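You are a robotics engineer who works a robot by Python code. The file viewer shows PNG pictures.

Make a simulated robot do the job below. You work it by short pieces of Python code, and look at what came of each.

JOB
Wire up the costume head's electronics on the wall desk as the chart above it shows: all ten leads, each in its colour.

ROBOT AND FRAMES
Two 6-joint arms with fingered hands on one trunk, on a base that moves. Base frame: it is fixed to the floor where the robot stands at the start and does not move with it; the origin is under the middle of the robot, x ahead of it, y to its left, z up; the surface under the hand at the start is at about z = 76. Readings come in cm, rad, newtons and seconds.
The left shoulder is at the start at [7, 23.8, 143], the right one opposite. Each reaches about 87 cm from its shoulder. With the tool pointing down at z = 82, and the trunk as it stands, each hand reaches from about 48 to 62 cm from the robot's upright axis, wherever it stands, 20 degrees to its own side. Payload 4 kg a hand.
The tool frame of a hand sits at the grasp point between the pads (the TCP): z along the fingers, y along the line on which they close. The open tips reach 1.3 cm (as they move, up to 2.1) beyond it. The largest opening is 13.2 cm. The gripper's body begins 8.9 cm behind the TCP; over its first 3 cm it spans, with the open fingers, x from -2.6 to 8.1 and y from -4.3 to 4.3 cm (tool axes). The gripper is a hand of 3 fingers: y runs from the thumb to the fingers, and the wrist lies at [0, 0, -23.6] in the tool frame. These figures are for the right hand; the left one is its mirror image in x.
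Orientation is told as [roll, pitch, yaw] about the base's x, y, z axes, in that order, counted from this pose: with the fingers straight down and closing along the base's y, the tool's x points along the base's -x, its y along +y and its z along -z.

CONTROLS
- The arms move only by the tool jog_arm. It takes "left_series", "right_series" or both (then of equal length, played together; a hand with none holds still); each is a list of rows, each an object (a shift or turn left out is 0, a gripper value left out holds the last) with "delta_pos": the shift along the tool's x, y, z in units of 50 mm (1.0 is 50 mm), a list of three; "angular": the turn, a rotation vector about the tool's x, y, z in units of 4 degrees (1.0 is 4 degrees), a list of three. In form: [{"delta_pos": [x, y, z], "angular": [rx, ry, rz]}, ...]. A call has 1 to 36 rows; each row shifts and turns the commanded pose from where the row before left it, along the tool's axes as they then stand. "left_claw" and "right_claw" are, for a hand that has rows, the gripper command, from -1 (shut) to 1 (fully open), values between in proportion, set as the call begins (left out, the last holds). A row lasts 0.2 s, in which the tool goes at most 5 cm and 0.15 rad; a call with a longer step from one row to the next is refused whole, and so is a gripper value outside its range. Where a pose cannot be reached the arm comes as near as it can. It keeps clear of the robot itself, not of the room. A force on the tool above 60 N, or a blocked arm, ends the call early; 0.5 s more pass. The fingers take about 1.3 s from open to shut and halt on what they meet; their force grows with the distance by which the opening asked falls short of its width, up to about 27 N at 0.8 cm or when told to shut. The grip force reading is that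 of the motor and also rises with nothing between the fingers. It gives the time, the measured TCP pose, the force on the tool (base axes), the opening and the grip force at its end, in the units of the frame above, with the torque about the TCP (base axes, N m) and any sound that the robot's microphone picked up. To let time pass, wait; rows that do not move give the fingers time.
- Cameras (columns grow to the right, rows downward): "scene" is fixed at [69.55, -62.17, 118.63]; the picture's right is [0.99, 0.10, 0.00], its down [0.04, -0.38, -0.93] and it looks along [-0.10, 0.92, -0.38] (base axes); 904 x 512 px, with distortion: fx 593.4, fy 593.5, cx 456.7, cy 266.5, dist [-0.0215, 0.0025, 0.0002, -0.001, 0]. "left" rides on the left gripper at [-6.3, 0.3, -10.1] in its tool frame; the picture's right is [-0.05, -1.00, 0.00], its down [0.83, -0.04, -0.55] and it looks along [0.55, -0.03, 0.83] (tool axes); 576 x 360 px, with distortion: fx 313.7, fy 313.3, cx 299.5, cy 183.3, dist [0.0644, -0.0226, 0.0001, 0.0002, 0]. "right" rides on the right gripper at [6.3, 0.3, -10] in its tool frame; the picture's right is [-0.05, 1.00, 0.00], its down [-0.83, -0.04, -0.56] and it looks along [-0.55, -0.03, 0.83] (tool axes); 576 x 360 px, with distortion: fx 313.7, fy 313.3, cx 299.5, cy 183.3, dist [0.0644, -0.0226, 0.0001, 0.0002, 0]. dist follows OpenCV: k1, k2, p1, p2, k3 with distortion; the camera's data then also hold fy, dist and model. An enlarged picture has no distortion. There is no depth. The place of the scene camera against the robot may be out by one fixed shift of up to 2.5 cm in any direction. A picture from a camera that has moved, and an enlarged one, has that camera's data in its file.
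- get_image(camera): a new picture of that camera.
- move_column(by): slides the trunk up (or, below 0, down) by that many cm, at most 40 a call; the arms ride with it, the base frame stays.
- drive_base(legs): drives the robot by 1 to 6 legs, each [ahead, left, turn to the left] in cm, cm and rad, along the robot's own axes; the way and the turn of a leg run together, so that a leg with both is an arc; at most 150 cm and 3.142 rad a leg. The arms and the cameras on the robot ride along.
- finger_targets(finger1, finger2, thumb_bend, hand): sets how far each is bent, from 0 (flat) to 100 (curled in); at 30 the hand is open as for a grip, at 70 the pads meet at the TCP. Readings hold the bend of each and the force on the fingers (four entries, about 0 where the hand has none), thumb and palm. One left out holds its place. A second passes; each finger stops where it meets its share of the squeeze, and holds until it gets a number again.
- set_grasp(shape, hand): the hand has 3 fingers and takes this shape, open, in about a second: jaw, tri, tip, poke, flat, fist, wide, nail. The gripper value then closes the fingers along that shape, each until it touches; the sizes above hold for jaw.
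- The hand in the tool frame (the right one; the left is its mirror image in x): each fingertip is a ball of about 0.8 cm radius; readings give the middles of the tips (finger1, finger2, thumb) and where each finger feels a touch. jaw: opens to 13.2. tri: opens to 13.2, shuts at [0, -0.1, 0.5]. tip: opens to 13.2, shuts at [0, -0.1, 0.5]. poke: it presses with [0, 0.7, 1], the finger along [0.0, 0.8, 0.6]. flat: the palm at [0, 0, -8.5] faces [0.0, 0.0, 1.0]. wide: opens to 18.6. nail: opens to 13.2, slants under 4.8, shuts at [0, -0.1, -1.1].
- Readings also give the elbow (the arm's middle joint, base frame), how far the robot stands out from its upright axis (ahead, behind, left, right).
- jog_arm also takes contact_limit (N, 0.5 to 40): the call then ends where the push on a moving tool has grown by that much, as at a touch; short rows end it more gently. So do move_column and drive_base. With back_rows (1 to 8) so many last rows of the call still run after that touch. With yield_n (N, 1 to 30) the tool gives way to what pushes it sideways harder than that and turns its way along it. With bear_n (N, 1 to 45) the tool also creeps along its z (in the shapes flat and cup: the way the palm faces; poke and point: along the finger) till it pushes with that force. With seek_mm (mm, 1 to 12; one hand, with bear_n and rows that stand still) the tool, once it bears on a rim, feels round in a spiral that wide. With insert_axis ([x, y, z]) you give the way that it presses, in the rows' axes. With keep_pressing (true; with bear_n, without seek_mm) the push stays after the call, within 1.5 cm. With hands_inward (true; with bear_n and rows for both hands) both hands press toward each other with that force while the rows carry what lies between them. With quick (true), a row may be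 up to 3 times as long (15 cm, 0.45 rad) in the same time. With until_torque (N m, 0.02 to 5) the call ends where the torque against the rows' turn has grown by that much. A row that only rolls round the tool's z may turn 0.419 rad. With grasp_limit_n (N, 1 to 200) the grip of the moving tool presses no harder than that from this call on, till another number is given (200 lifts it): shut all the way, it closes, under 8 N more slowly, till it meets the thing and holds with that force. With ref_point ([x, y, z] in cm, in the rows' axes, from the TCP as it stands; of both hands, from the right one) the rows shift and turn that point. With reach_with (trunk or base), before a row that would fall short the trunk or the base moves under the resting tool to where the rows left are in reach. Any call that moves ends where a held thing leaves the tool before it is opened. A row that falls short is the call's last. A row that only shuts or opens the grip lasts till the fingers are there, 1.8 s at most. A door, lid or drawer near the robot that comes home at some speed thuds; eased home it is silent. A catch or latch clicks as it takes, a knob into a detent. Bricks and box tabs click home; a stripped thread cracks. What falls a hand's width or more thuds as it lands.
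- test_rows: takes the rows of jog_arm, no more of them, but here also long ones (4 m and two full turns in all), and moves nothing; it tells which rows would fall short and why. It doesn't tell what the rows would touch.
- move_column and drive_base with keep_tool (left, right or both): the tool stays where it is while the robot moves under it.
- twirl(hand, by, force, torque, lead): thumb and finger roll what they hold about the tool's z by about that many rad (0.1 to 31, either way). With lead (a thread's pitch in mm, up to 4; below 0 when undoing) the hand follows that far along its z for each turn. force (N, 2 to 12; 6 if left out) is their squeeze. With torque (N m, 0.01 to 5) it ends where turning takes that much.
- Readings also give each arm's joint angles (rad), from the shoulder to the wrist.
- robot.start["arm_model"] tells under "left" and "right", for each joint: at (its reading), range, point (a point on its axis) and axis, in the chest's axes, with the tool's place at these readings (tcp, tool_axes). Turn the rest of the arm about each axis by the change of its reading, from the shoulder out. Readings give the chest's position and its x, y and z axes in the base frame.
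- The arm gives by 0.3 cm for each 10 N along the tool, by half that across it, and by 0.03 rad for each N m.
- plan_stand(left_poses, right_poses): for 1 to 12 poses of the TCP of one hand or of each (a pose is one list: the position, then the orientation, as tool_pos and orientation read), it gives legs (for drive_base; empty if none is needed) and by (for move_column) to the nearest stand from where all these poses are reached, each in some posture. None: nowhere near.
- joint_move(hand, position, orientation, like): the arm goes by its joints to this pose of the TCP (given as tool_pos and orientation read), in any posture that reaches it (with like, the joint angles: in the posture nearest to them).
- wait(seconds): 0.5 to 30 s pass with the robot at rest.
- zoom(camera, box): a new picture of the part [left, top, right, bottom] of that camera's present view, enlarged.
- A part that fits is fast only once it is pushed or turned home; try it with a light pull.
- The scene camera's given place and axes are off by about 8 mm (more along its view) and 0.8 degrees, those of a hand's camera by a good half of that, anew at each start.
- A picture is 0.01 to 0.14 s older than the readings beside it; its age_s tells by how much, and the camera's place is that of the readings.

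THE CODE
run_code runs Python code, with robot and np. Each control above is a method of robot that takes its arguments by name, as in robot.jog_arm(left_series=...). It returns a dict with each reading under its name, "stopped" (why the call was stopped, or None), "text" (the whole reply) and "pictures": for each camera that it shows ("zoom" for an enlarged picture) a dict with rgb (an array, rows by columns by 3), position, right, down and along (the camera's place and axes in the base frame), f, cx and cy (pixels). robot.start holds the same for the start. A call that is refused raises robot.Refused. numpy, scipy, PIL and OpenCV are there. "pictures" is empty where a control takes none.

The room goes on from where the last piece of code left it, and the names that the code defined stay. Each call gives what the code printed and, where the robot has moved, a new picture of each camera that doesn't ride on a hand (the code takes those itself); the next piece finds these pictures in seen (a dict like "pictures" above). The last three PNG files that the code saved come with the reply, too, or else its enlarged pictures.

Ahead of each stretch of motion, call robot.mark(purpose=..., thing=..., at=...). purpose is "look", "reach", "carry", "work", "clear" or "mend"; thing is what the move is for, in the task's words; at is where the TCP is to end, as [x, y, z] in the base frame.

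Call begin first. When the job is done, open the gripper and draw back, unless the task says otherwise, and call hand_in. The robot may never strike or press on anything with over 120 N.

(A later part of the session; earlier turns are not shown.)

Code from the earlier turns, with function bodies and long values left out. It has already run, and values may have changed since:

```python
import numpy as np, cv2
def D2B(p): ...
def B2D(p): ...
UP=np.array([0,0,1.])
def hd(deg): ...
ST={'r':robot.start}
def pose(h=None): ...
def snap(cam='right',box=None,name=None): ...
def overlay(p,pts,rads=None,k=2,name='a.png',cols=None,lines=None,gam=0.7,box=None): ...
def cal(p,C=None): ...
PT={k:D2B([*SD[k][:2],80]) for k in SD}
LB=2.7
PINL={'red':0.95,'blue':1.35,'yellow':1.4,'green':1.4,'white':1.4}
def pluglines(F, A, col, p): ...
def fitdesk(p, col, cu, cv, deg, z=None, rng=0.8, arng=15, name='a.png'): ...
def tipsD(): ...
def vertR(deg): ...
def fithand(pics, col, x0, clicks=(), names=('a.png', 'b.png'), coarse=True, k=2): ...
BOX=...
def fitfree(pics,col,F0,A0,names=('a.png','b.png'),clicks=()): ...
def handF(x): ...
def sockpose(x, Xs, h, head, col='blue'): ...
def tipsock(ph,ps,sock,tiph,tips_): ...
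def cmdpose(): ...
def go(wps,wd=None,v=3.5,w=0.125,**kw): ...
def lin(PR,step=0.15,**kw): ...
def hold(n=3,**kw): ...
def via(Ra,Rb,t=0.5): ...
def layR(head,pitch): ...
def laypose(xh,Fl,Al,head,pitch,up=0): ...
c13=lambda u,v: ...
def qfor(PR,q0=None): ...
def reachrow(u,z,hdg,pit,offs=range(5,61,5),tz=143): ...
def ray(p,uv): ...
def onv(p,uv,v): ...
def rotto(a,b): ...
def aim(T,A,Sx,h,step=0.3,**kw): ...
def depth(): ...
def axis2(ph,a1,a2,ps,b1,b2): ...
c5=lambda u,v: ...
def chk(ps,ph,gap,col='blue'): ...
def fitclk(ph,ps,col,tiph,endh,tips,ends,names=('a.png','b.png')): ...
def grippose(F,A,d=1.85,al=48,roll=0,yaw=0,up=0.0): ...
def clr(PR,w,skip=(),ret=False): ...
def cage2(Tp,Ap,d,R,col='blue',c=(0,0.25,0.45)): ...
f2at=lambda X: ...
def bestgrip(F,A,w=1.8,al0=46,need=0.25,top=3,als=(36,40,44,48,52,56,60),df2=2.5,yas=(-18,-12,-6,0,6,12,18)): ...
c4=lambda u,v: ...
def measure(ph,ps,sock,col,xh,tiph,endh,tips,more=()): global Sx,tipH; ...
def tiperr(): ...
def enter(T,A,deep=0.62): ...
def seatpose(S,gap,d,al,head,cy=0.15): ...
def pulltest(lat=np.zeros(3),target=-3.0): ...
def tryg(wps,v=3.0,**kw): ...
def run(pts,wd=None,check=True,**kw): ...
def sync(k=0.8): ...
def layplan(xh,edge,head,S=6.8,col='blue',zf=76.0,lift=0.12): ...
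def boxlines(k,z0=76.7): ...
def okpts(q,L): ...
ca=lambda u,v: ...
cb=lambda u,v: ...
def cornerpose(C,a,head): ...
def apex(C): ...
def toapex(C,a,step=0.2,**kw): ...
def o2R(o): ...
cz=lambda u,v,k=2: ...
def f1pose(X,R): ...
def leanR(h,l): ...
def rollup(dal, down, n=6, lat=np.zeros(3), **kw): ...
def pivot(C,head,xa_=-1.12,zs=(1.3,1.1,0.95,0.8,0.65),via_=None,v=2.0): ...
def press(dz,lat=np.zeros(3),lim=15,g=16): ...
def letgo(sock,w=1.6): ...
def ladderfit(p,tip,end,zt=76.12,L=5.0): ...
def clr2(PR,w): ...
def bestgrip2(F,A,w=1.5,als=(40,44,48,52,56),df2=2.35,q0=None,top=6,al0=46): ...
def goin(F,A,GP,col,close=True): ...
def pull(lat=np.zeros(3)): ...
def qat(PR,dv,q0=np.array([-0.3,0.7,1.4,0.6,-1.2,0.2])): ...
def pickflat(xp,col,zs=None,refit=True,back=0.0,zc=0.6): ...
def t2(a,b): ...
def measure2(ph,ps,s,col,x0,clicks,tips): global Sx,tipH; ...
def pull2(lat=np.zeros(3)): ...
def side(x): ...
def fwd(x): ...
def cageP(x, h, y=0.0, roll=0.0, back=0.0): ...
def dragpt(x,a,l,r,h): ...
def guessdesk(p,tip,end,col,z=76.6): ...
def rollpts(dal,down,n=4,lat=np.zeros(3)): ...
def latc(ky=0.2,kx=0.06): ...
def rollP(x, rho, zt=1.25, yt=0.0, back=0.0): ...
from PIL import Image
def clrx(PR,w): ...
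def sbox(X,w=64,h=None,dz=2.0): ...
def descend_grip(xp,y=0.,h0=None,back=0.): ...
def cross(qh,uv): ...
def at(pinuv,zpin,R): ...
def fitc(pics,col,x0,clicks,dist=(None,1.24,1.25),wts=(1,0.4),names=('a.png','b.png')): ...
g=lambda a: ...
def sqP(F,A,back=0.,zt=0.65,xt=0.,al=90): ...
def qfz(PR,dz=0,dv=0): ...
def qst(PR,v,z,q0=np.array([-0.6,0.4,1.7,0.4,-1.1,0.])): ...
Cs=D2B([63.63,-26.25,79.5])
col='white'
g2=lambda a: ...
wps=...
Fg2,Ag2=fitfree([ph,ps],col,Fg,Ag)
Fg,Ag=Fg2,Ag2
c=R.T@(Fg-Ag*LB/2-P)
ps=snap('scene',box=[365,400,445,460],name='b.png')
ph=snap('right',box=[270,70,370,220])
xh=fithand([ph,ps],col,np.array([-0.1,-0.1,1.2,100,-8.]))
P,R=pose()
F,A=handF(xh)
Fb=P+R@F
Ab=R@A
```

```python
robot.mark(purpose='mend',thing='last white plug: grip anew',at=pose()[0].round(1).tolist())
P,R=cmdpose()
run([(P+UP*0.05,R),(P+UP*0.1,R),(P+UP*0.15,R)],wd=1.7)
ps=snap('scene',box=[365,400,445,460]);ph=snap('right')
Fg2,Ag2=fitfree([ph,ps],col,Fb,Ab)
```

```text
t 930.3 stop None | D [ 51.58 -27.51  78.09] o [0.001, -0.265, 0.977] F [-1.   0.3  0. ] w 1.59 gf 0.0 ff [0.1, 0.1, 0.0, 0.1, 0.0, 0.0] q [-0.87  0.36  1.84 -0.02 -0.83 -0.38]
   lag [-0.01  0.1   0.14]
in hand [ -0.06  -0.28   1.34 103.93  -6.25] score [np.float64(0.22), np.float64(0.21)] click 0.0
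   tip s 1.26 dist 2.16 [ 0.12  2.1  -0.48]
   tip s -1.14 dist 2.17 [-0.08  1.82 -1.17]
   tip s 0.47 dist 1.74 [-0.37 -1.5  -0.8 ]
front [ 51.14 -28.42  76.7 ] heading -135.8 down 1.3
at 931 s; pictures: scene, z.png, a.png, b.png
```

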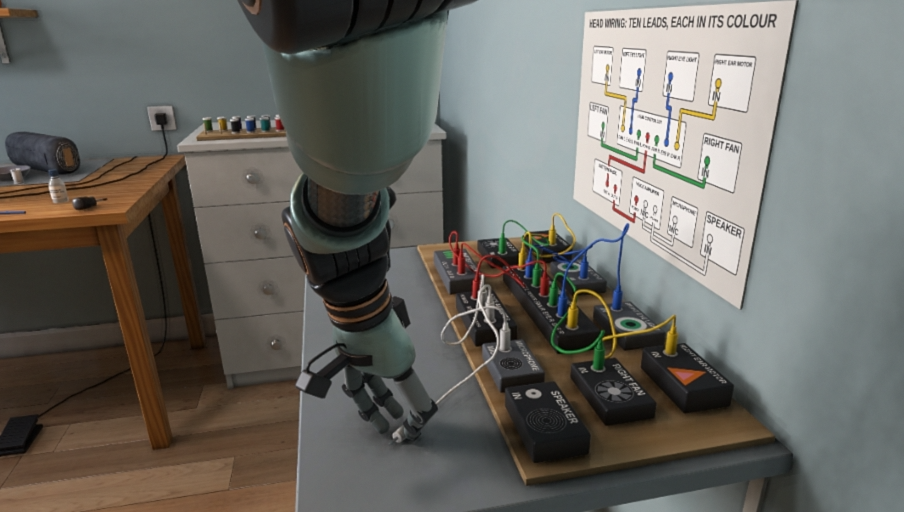

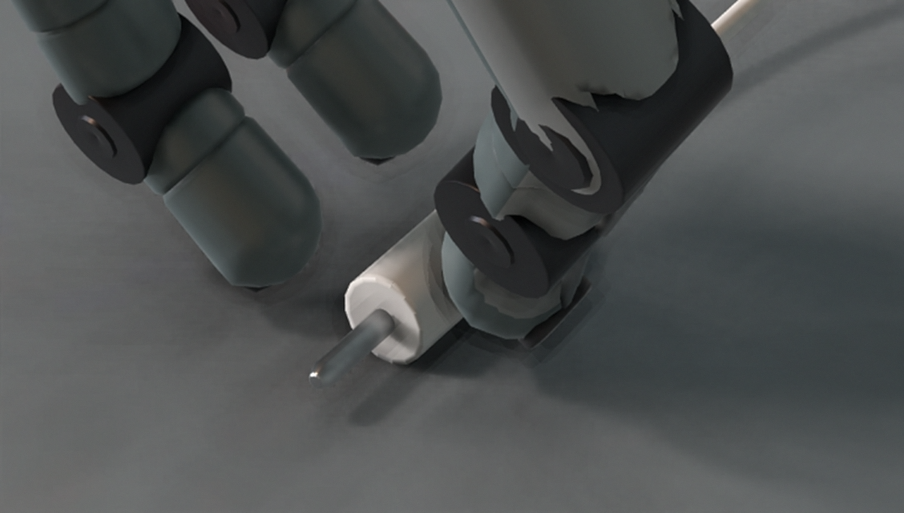

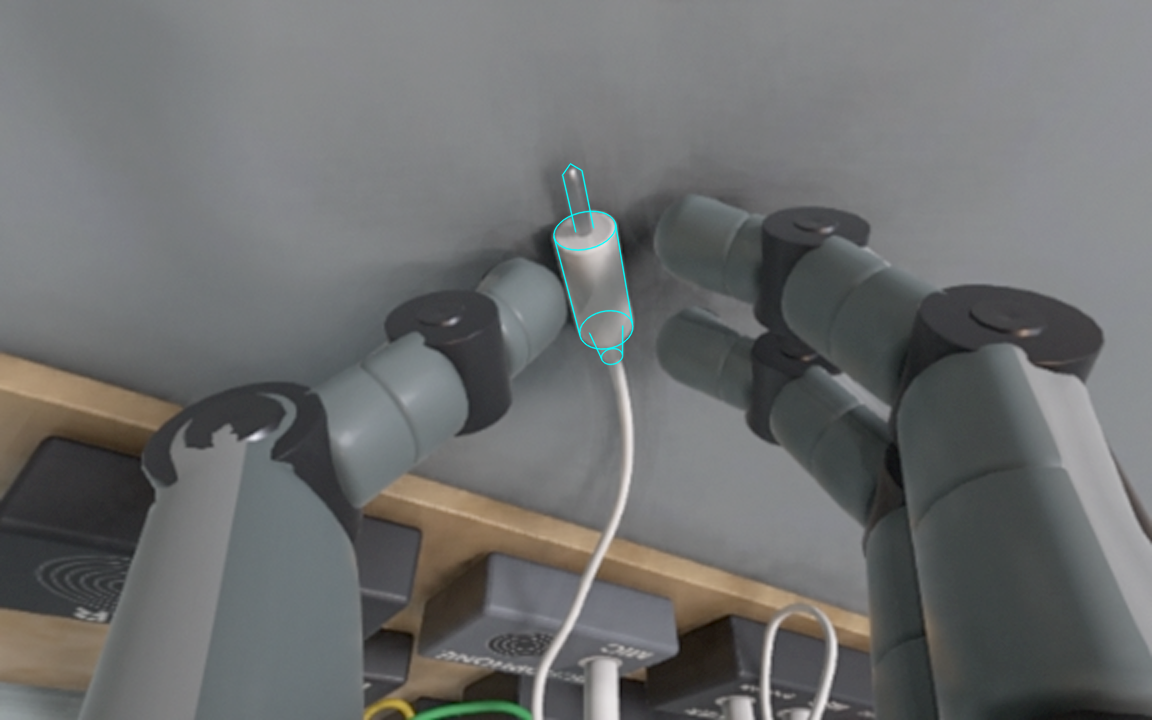

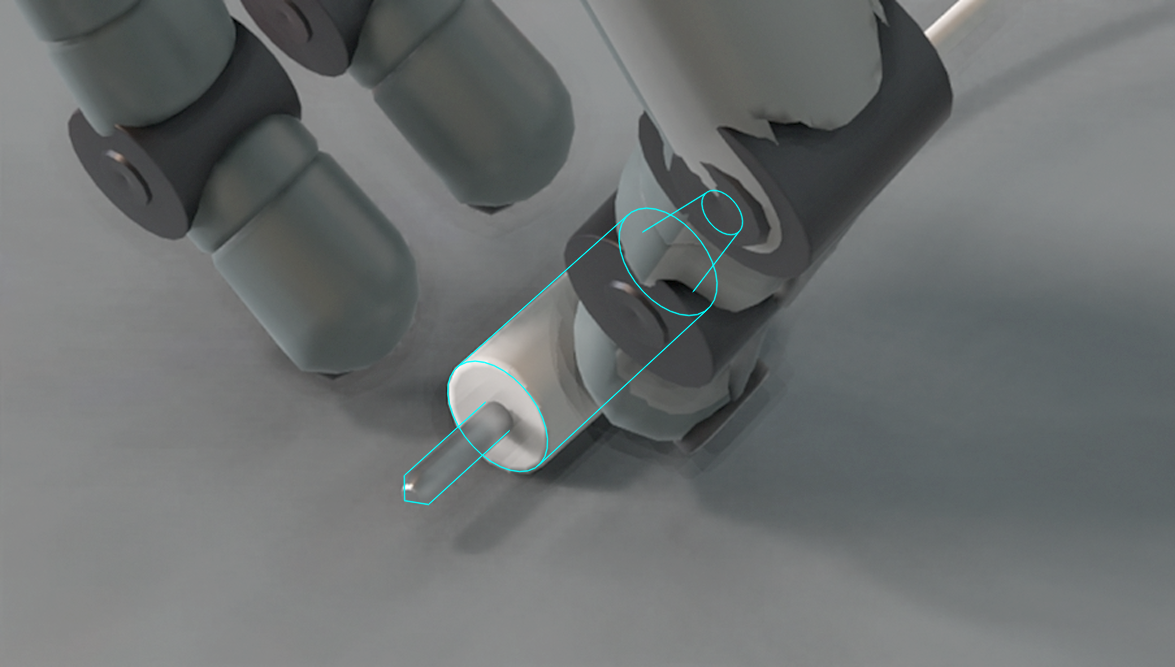

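```python
c=B2D(Fg2-Ag2*LB/2);xp=np.array([c[0],c[1],224.2])
go([cageP(xp,1.5,0.0,0,0.03)],v=0.6,w=0.1)
p=snap('right');x2=fitdesk(p,'white',*xp,z=76.68,rng=0,arng=0,name=None)
assert np.linalg.norm(x2[:2]-xp[:2])<0.4
xp=x2;descend_grip(xp,0.0,back=0.0)
ph=snap('right',box=[220,30,412,230],name='a.png')
```

```text
t 932.8 stop None | D [ 52.17 -27.43  77.93] o [-0.001, 0.002, 1.083] F [0.6 0.  0. ] w 1.59 gf 0.1 ff [0.0, 0.0, 0.0, 0.0, 0.0, 0.0] q [-0.8   0.55  1.79  0.46 -0.97 -0.66]
   lag [ 0.06 -0.   -0.04]
plug centre [ 52.17 -27.62 224.58] score 0.27
t 934.4 stop stopped in row 5 (right hand): the force on the tool changed by as much as was asked; the commanded pose now lies on the row's line, as far along as the tool got | D [ 52.12 -27.63  77.52] o [0.001, -0.001, 1.094] F [0.2 0.3 0.9] w 1.69 gf 0.0 ff [0.8, 0.1, 0.1, 0.1, 0.6, 0.0] q [-0.79  0.54  1.77  0.46 -0.96 -0.68]
plug in tool [-0.04 -0.03  0.92]
t 935.3 stop None | D [ 52.13 -27.68  77.5 ] o [0.0, 0.0, 1.093] F [-0.1  0.8  1.4] w 1.76 gf 0.1 ff [0.0, 0.2, 0.0, 0.0, 1.0, 0.0] q [-0.79  0.54  1.77  0.46 -0.96 -0.68]
t 936.5 stop None | D [ 52.23 -27.6   77.35] o [-0.001, 0.0, 1.092] F [-0.1  0.1  0.8] w 0.74 gf 5.2 ff [2.8, 2.0, 0.1, 0.0, 4.7, 0.0] q [-0.79  0.54  1.77  0.46 -0.96 -0.68]
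[[1.18, 1.14, 0.53], [-1.23, 1.26, 0.45], [0.02, -1.37, 0.34]] [[1.09, 0.59, 0.83], [-1.18, 0.58, 0.64], [0.02, -0.66, 0.59]]
at 937 s; pictures: scene, a.png
```

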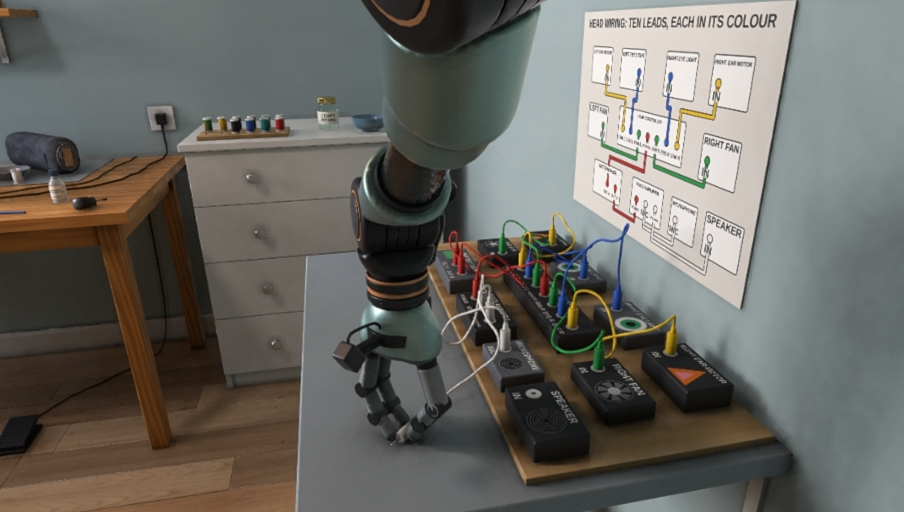

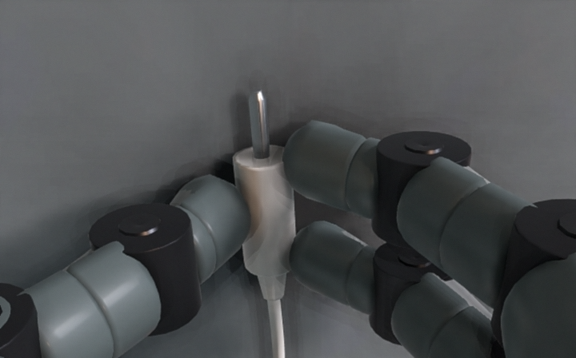

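```python
head=160
PRh=cornerpose(Cs,(-1.05,-0.2,1.7),head)
robot.mark(purpose='carry',thing='last white lead second plug',at=PRh[0].round(1).tolist())
P,R=cmdpose()
go([(P+UP*0.9,R),(P+UP*2.2+hd(30)*0.3,R)],v=1.0)
print(ST['r']['right_fingertips'],ST['r'].get('right_touch'))
tz=[t[2] for t in ST['r']['right_touch'][:2] if t is not None]
if min(ST['r']['right_finger forces'][:2])>0.4 and max(tz)<0.95:
    tryg([(D2B([54.5,-26,81.6]),vertR(195)),(D2B([58.5,-24.8,82.2]),vertR(166)),(PRh[0]+UP*0.9+hd(160)*1.5,PRh[1])],v=1.8)
print(ST['r']['right_fingertips'],ST['r'].get('right_touch'))
ph=snap('right');Image.fromarray(ph['rgb']).resize((1152,720)).save('a.png')
```

```text
t 937.6 stop None | D [ 52.47 -27.45  79.56] o [-0.001, 0.0, 1.092] F [-0.5  0.3  0.3] w 0.7 gf 5.4 ff [2.4, 2.1, 0.0, 0.0, 4.7, 0.1] q [-0.84  0.61  1.86  0.48 -0.98 -0.61]
   lag [-0.02  0.    0.01]
[[1.18, 1.14, 0.53], [-1.23, 1.26, 0.45], [0.02, -1.37, 0.34]] [[1.1, 0.55, 0.71], [-1.21, 0.6, 0.7], [0.07, -0.6, 0.6]]
sim n 11 err 0.01 marg [0.29 1.02 0.62 2.07 1.01 2.47] maxdq 0.14 min|q5| 0.84 qend [-0.86  0.95  1.77  0.8  -0.84  0.53]
min clr (np.float64(2.281981060683056), ('f2_0', 'mic'))
t 941.0 stop None | D [ 61.12 -25.27  82.23] o [0.002, -0.003, -0.031] F [-0.6  0.2 -0.1] w 0.7 gf 5.1 ff [2.3, 2.2, 0.0, 0.0, 4.7, 0.0] q [-0.88  0.97  1.78  0.79 -0.82  0.55]
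   lag [-0.18 -0.08  0.13]
[[1.18, 1.14, 0.53], [-1.23, 1.26, 0.45], [0.02, -1.37, 0.34]] [[1.12, 0.54, 0.71], [-1.18, 0.51, 0.72], [-0.04, -0.57, 0.62]]
at 941 s; pictures: scene, a.png
```

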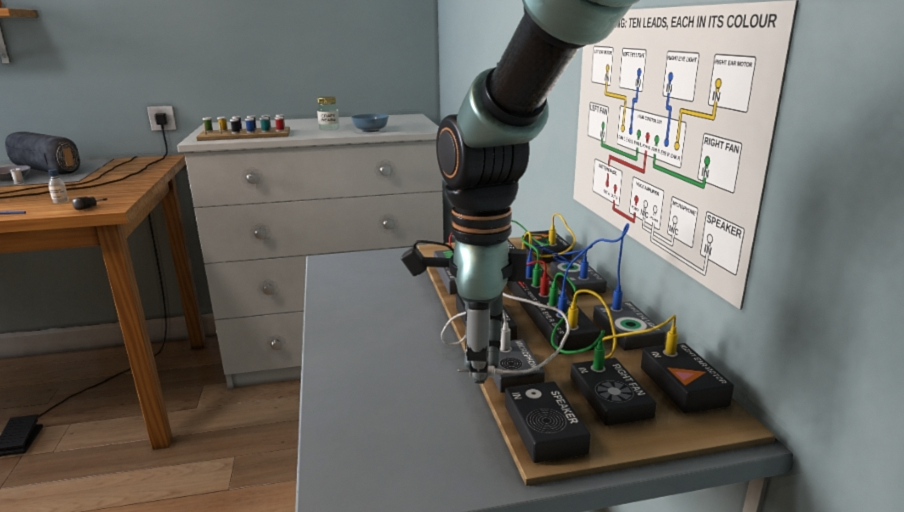

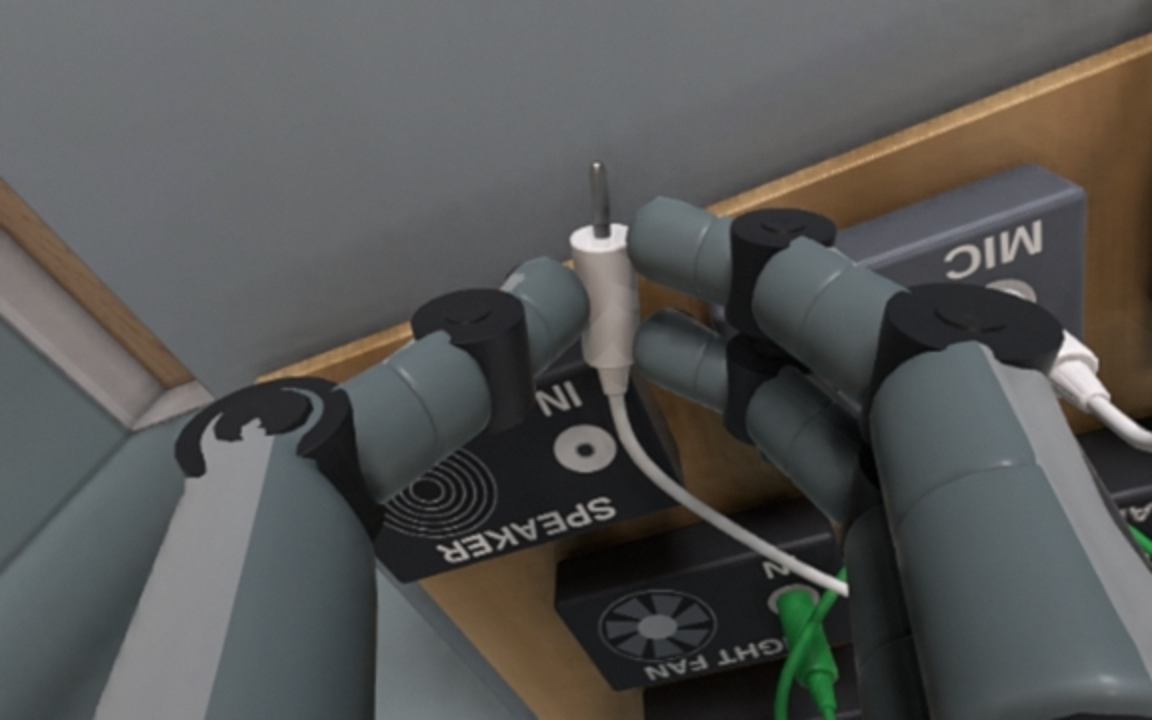

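```python
pivot(Cs,head,xa_=-1.1,zs=(1.25,1.05,0.86,0.7,0.58,0.5),via_=[(PRh[0]+UP*0.4+hd(160)*0.3,PRh[1])],v=1.0)
ph=snap('right',box=[220,30,412,230],name='a.png');ps=snap('scene',box=sbox(Cs,70,dz=0.3),name='b.png')
```

```text
sim n 2 err 0.00 marg [0.29 1.33 0.78 2.03 1.19 2.5 ] maxdq 0.05 min|q5| 0.81 qend [-0.84  0.93  1.7   0.83 -0.81  0.46]
t 941.7 stop None | D [ 62.75 -25.69  81.29] o [0.002, -0.003, -0.031] F [-0.5 -0.6 -1.1] w 0.7 gf 4.8 ff [2.3, 2.2, 0.1, 0.0, 4.6, 0.0] q [-0.86  0.95  1.7   0.84 -0.79  0.47]
   lag [ 0.09 -0.    0.09]
apex [-1.01 -0.23  1.79] [[1.18, 1.14, 0.53], [-1.23, 1.26, 0.45], [0.02, -1.37, 0.34]]
t 943.2 stop None | D [ 62.49 -25.71  80.04] o [0.002, 0.0, -0.039] F [-2.5  1.   1.1] w 0.55 gf 5.2 ff [0.0, 2.6, 0.0, 0.0, 3.7, 0.1] q [-0.81  0.88  1.66  0.81 -0.82  0.42]
   lag [-0.15 -0.03  0.06]
apex [-1.25 -0.11  0.54] [[1.18, 0.69, 0.4], [-1.16, 1.07, 0.47], [-0.05, -1.08, 0.41]] [None, [-0.99, 0.58, 0.48], [-0.38, -0.55, 0.42]]
at 943 s; pictures: scene, a.png, b.png
```

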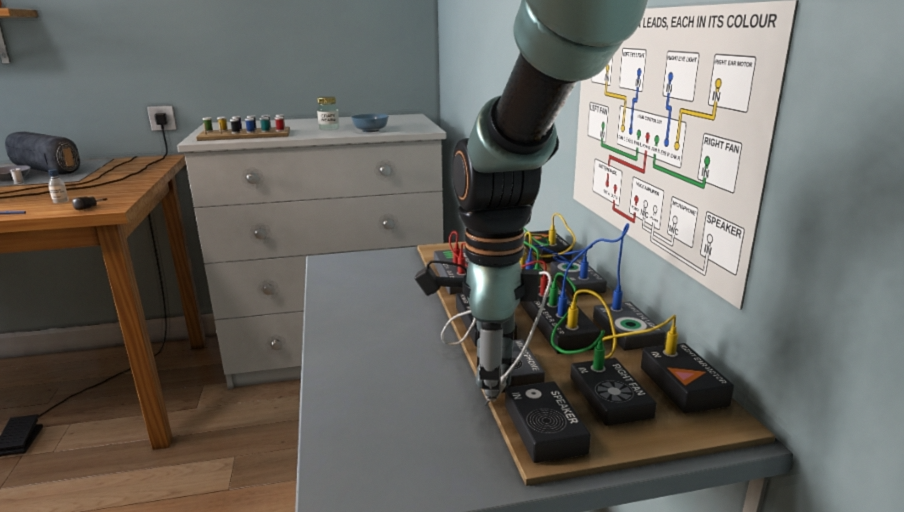

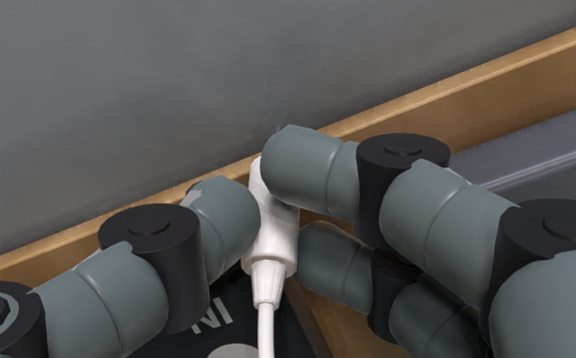

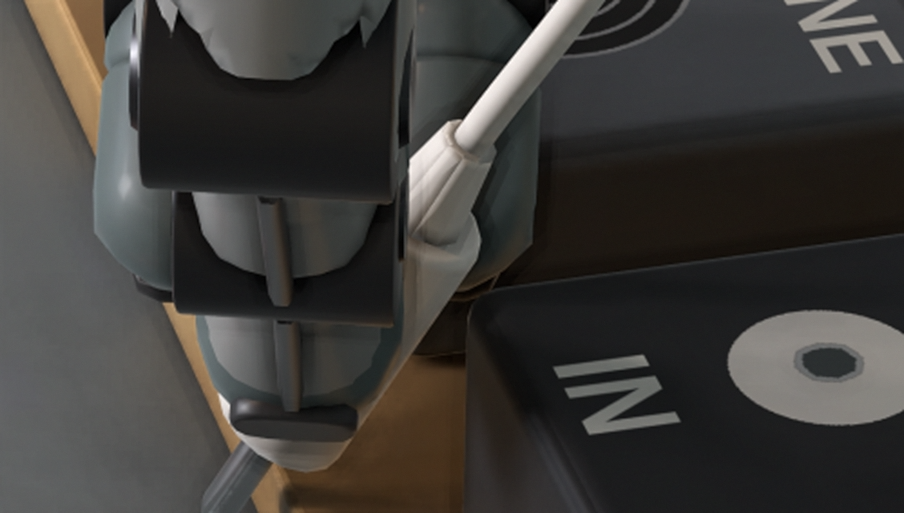

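```python
xh=fithand([ph,ps],col,np.array([-0.2,0.1,0.9,28,4.]),clicks=[(0,'tip',(279,126)),(1,'tip',(208,512)),(0,'end',(266,305)),(1,'end',(470,143))])
s='spk'
for head in (-40,-30,-20,-10,0):
    PR=sockpose(xh,PT[s],0.0,head,col);b=BOX.pop('spk');c=clr(PR,1.0,ret=True);BOX['spk']=b
    x1=xh.copy();x1[3]=21;x1[4]*=0.66;PR2=sockpose(x1,PT[s],0.0,head,col)
    X=B2D(PR[1][:,0]);print(head,'toolx %.0f'%np.degrees(np.arctan2(X[1],X[0])),'clr %.2f %s'%(c[0],c[1]),[np.round(qfor(p_)[1:],2).tolist() for p_ in (sockpose(xh,PT[s],3.2,head,col),PR,PR2,(PR2[0]-PR2[1][:,2]*5,PR2[1]))])
```

```text
in hand [-0.34  0.08  0.98 27.37  6.  ] score [np.float64(0.1), np.float64(-0.12)] click 0.077
   tip s 0.24 dist 1.72 [ 1.4   0.59 -0.8 ]
   tip s -0.73 dist 1.19 [-0.49  1.07  0.13]
   tip s -0.50 dist 1.22 [ 0.51 -1.1  -0.13]
-40 toolx 155 clr 1.67 ('f1_0', 'mic') [[0.0, 0.48], [0.0, 0.55], [0.01, 0.46], [0.0, 0.39]]
-30 toolx 165 clr 1.75 ('f1_0', 'mic') [[0.0, 0.42], [0.0, 0.49], [0.0, 0.42], [0.0, 0.33]]
-20 toolx 175 clr 1.89 ('f1_0', 'mic') [[0.0, 0.36], [0.0, 0.43], [0.0, 0.37], [0.0, 0.27]]
-10 toolx -175 clr 2.06 ('f1_0', 'mic') [[0.0, 0.29], [0.0, 0.37], [0.0, 0.32], [0.0, 0.2]]
0 toolx -165 clr 2.35 ('f1_0', 'mic') [[0.0, 0.23], [0.0, 0.31], [0.01, 0.27], [0.0, 0.13]]
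at 943 s; pictures: a.png, b.png
```

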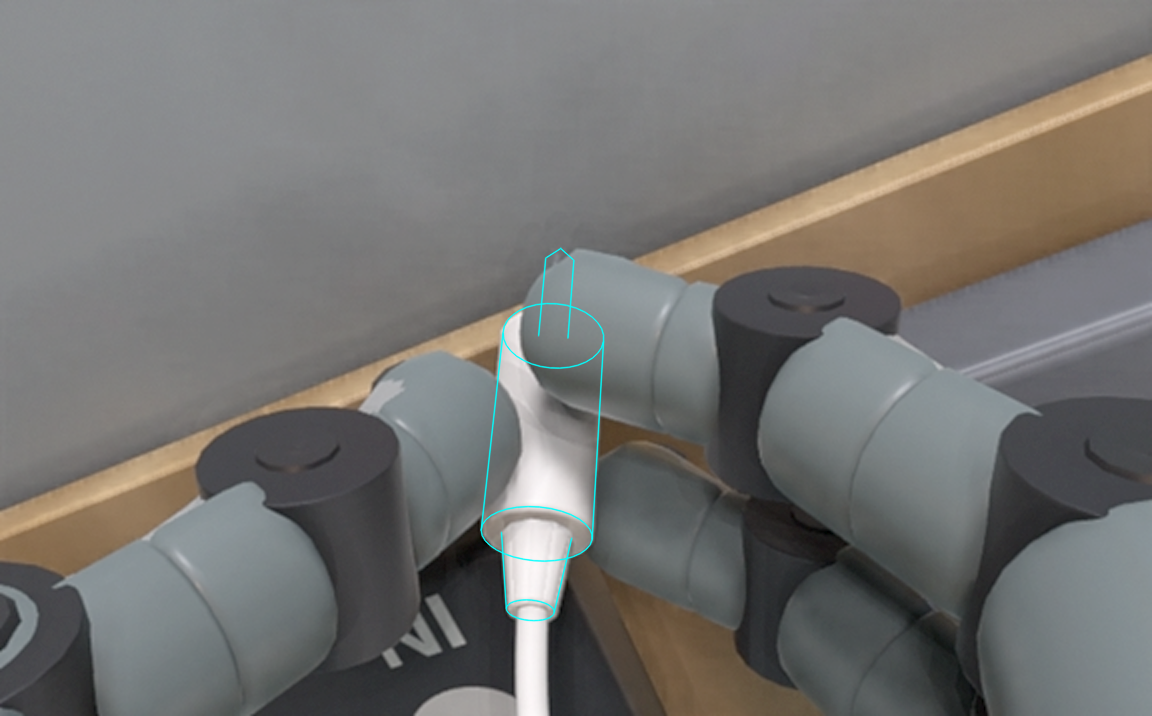

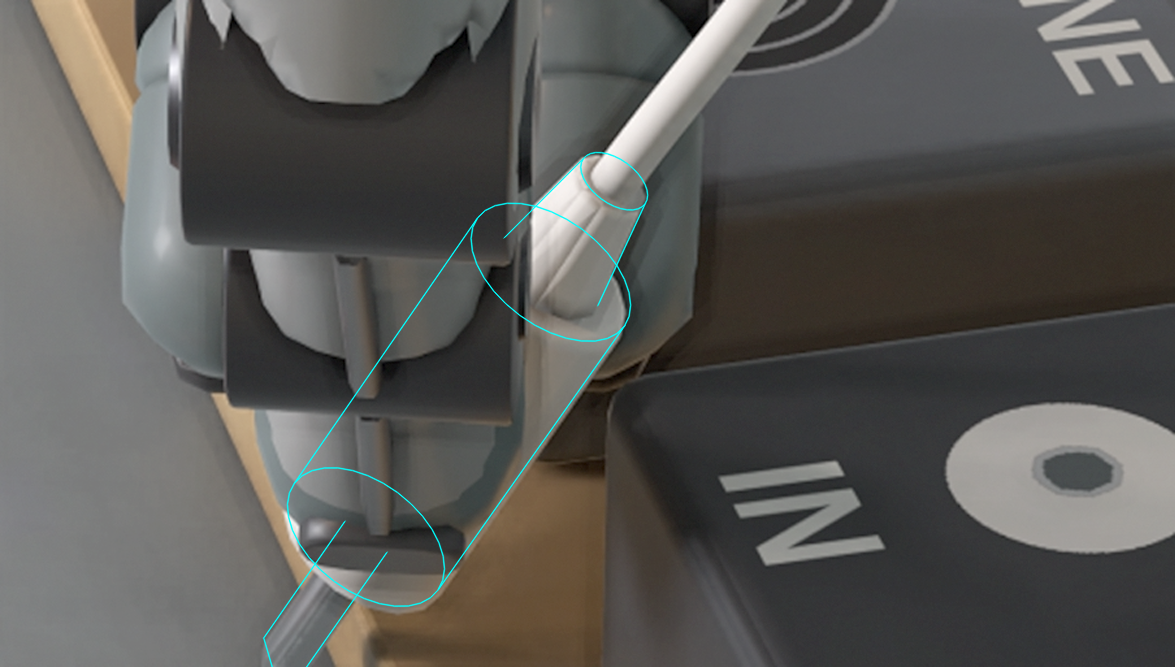

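```python
head=-22
PS=sockpose(xh,PT[s],2.4,head,col)
robot.mark(purpose='carry',thing='last white lead second plug to speaker IN',at=PS[0].round(1).tolist())
P,R=cmdpose()
tryg([(P+UP*1.6+R[:,0]*0.4,R),(D2B([62.6,-25.9,84.2]),via(R,PS[1],0.55)),(PS[0]+UP*0.5+hd(150)*1.0,via(R,PS[1],0.95)),PS],v=1.4)
print(ST['r']['right_fingertips'],ST['r'].get('right_touch'))
ph=snap('right',box=[220,30,412,230],name='a.png');sb=sbox(PT[s],110,dz=2.3);ps=snap('scene',box=sb,name='b.png')
```

```text
sim n 8 err 0.01 marg [0.3  1.12 0.63 2.05 0.68 2.39] maxdq 0.15 min|q5| 0.83 qend [-0.76  0.72  1.84  0.17 -1.33  0.5 ]
min clr (np.float64(2.6622365597146924), ('thnail', 'spk'))
t 945.5 stop None | D [ 65.53 -28.04  83.92] o [-0.117, -0.471, 0.181] F [-0.4  0.1  0.6] w 0.39 gf 2.7 ff [0.1, 2.3, 0.1, 0.0, 2.2, 0.1] q [-0.78  0.73  1.85  0.18 -1.31  0.52]
   lag [-0.01 -0.04 -0.09]
[[1.16, 0.74, 0.47], [-1.24, 1.11, 0.59], [-0.05, -1.08, 0.41]] [None, [-1.05, 0.55, 0.56], [-0.38, -0.47, 0.58]]
at 946 s; pictures: scene, a.png, b.png
```

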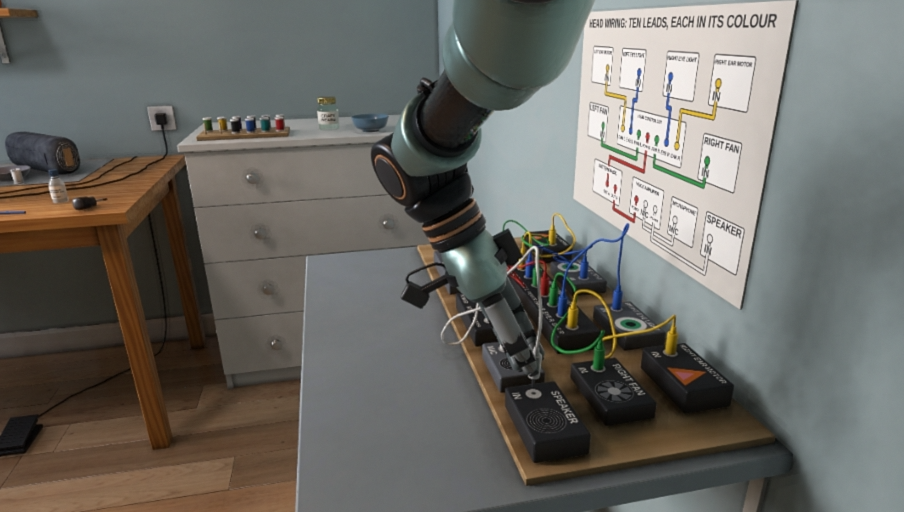

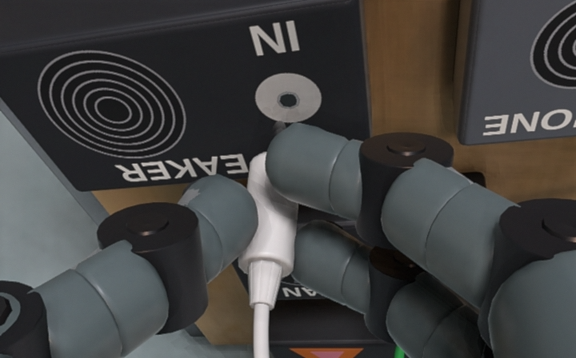

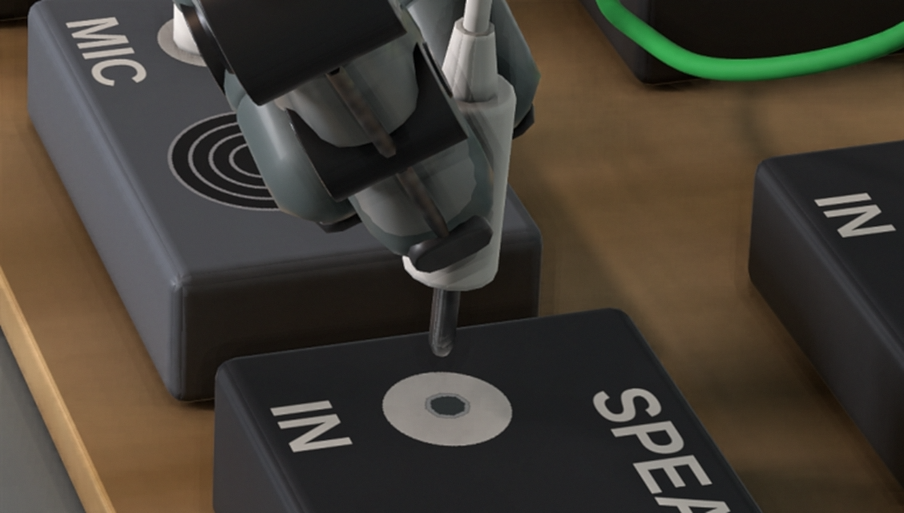

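```python
T,A,xh=measure(ph,ps,s,col,xh,(281,122),(261,305),(441,351),more=[(1,'end',(475,28))])
overlay(cal(ps),[],lines=pluglines(T-A*PINL[col],A,col,cal(ps)),name='b.png',k=1.0,gam=0.55)
Image.fromarray(g2(ph['rgb'][50:180,220:370])).resize((900,780),Image.BICUBIC).save('a.png')
```

```text
tip-socket [-0.15 -0.08  0.96] [[287.7, 98.5], [446.6, 408.1]]
in hand [-0.32  0.04  0.97 29.54  7.74] score [np.float64(0.18), np.float64(0.14)] click 0.056
   tip s 0.39 dist 1.67 [ 1.29  0.64 -0.83]
   tip s -0.63 dist 1.31 [-0.61  1.15  0.16]
   tip s -0.50 dist 1.18 [ 0.52 -1.06 -0.13]
axis [-0.035  0.038 -0.999] sock-PT [ 0.04  0.02 -0.01]
at 946 s; pictures: b.png, a.png
```

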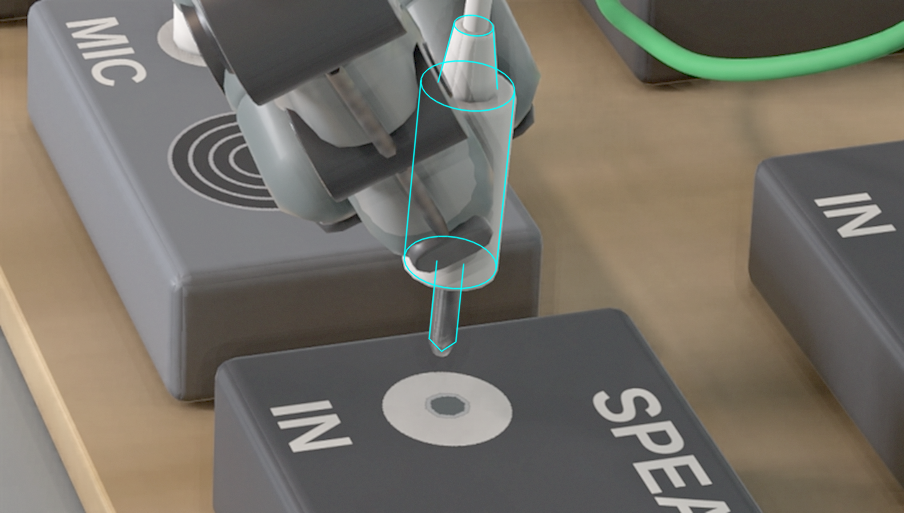

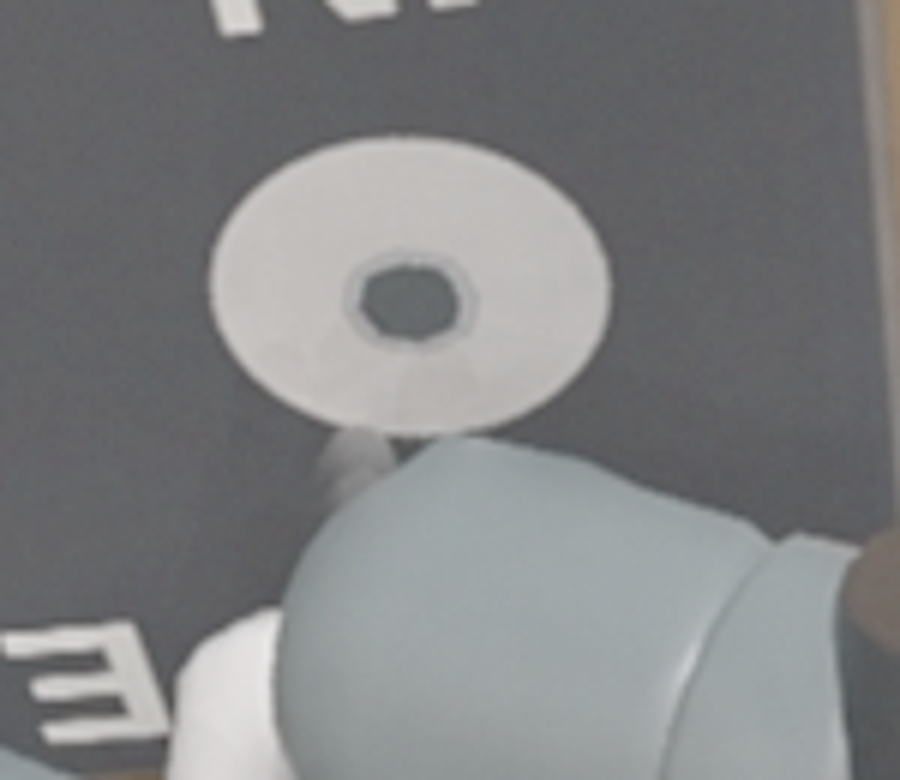

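```python
T,Sx=tipsock(ph,ps,s,(280,123.3),(441,351));tipH=pose()[1].T@(T-pose()[0])
robot.mark(purpose='work',thing='white plug into speaker IN',at=(pose()[0]-UP*2.3).round(1).tolist())
d=enter(T,A)
ph=snap('right',box=[220,30,412,230]);ps=snap('scene',box=sb);chk(ps,ph,PINL[col]-d,col);print(ST['r']['right_fingertips'],ST['r'].get('right_touch'))
```

```text
tip-socket [-0.16 -0.11  0.98] [[287.7, 98.5], [446.6, 408.1]]
t 946.5 stop None | D [ 65.53 -27.95  83.33] o [-0.157, -0.512, 0.198] F [-0.3 -1.   0.2] w 0.39 gf 2.8 ff [0.1, 2.2, 0.0, 0.1, 2.2, 0.0] q [-0.71  0.65  1.8   0.11 -1.37  0.45]
   lag [-0.04 -0.16 -0.01]
   tip rel socket [-0.03 -0.15  0.43]
t 948.2 stop None | D [ 65.45 -27.62  82.58] o [-0.157, -0.512, 0.198] F [-0.9 -0.4  2.5] w 0.49 gf 4.2 ff [0.0, 2.8, 0.1, 0.0, 3.2, 0.0] q [-0.69  0.62  1.76  0.09 -1.36  0.43]
   lag [-0.13  0.14  0.29]
   tip rel socket [-0.12  0.18 -0.32]
[[1.16, 0.74, 0.47], [-1.21, 1.12, 0.47], [0.03, -1.2, 0.41]] [None, [-1.0, 0.44, 0.54], [-0.43, -0.59, 0.54]]
at 948 s; pictures: scene, z.png, a.png, b.png
```

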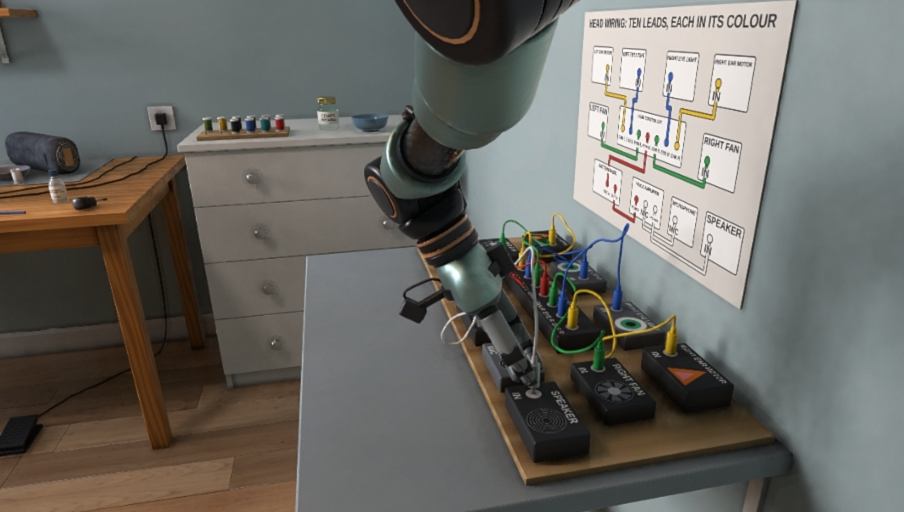

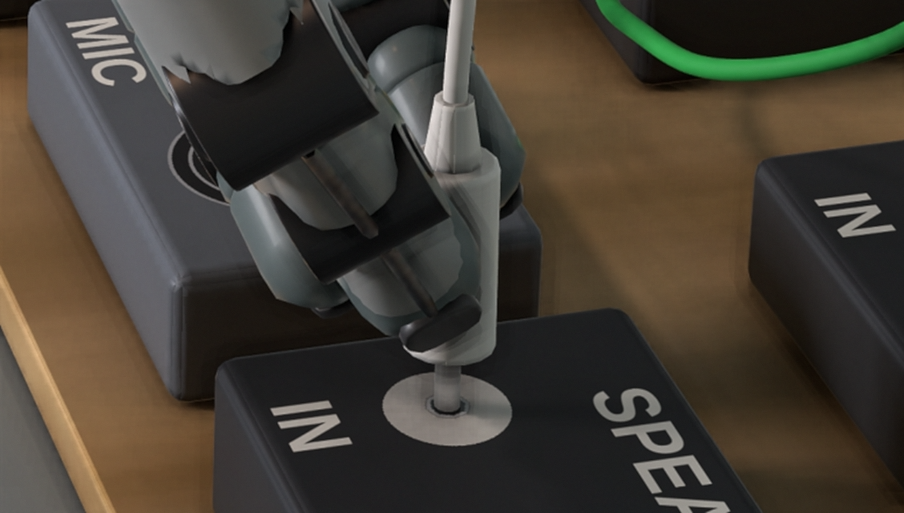

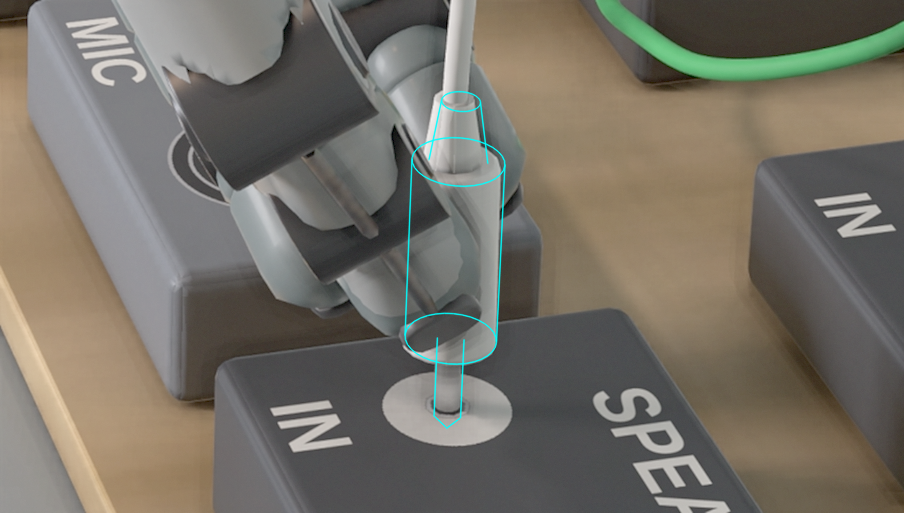

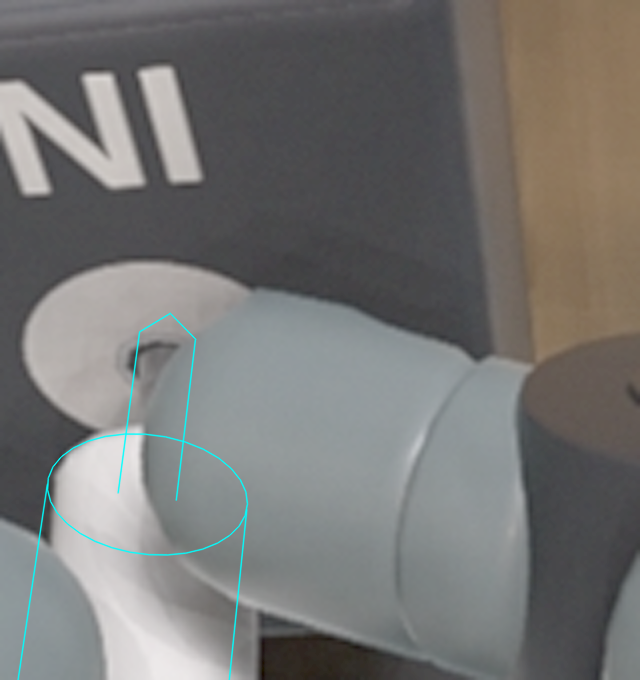

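```python
pts=rollpts(8,0.4,n=4,lat=latc(0.17,0.03))
run(pts,wd=0,grasp_limit_n=8)
print(ST['r']['right_fingertips'],ST['r'].get('right_touch'),tipsD()[:,2]-Sx[2])
ph=snap('right',box=[220,30,412,230]);ps=snap('scene',box=sb);chk(ps,ph,0.7,col)
```

```text
t 949.5 stop None | D [ 65.5  -27.62  82.29] o [-0.108, -0.379, 0.178] F [0.3 0.  5.2] w 0.31 gf 8.2 ff [0.0, 6.4, 0.0, 0.0, 6.3, 0.1] q [-0.76  0.76  1.78  0.29 -1.2   0.47]
   lag [-0.09  0.31  0.27]
[[1.21, 0.35, 0.27], [-1.21, 0.93, 0.47], [-0.04, -1.02, 0.4]] [None, [-0.93, 0.56, 0.48], [-0.46, -0.54, 0.49]] [2.040435 2.690435 2.520435]
at 949 s; pictures: scene, z.png, a.png, b.png
```

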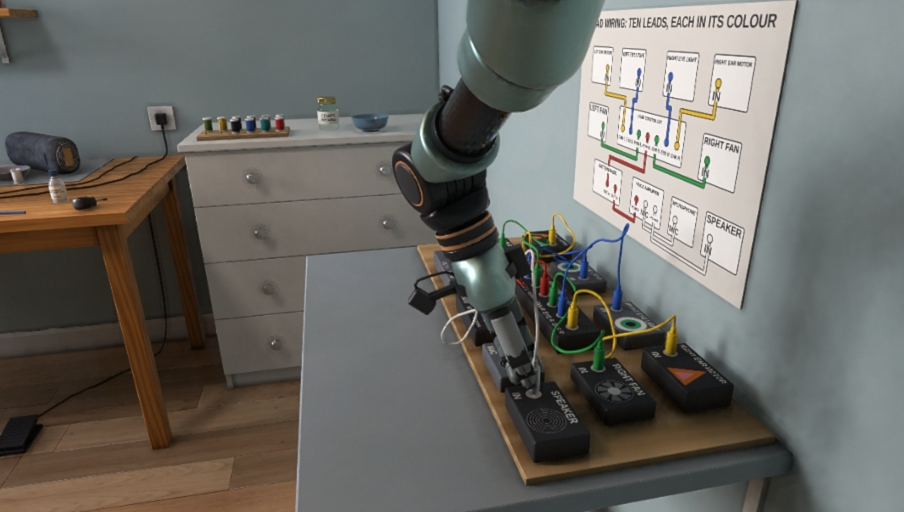

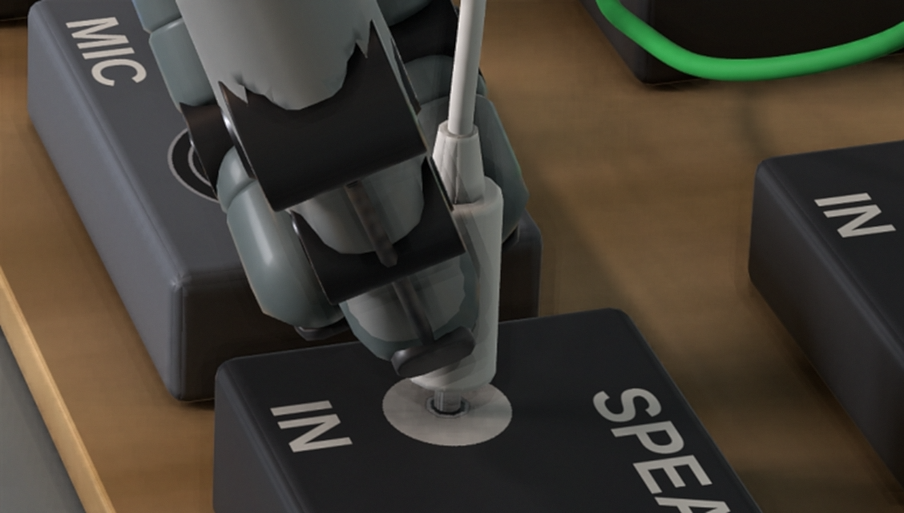

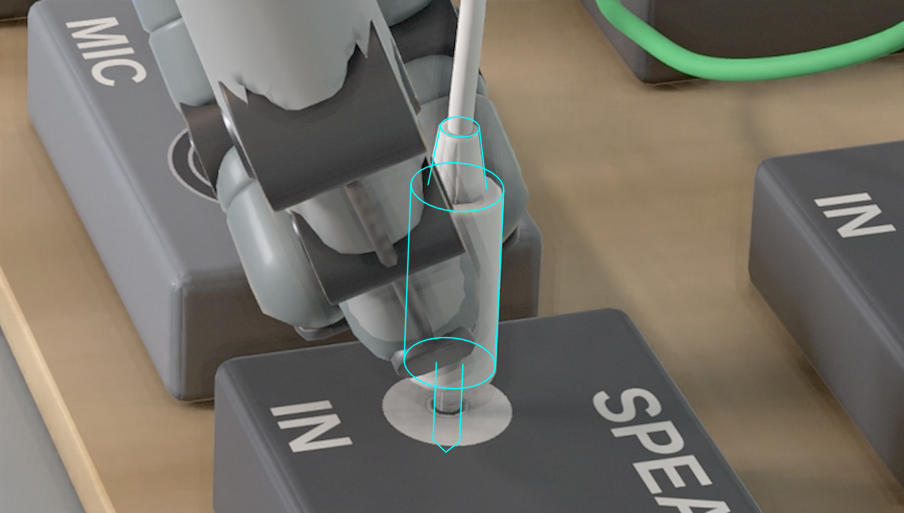

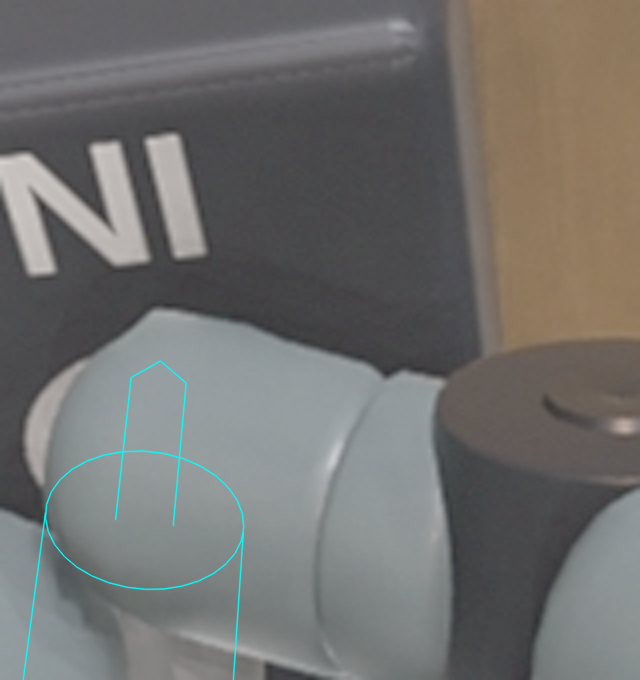

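```python
r=press(1.25,lat=latc(0.04,0),lim=16)
ph=snap('right',box=[220,30,412,230]);ps=snap('scene',box=sb);chk(ps,ph,0,col)
```

```text
t 951.8 stop None | D [ 65.51 -27.9   81.46] o [-0.109, -0.388, 0.178] F [ 1.4 -0.  16.4] w 0.24 gf 16.3 ff [0.0, 15.0, 0.0, 0.1, 16.4, 0.0] q [-0.74  0.72  1.74  0.26 -1.2   0.44]
   lag [-0.08  0.07  0.69]
[[1.14, -0.16, 0.07], [-1.21, 0.93, 0.47], [-0.04, -0.88, 0.29]] [None, [-0.97, 0.59, 0.5], [-0.39, -0.39, 0.33]] [1.460435 1.870435 1.780435]
at 952 s; pictures: scene, z.png, a.png, b.png
```

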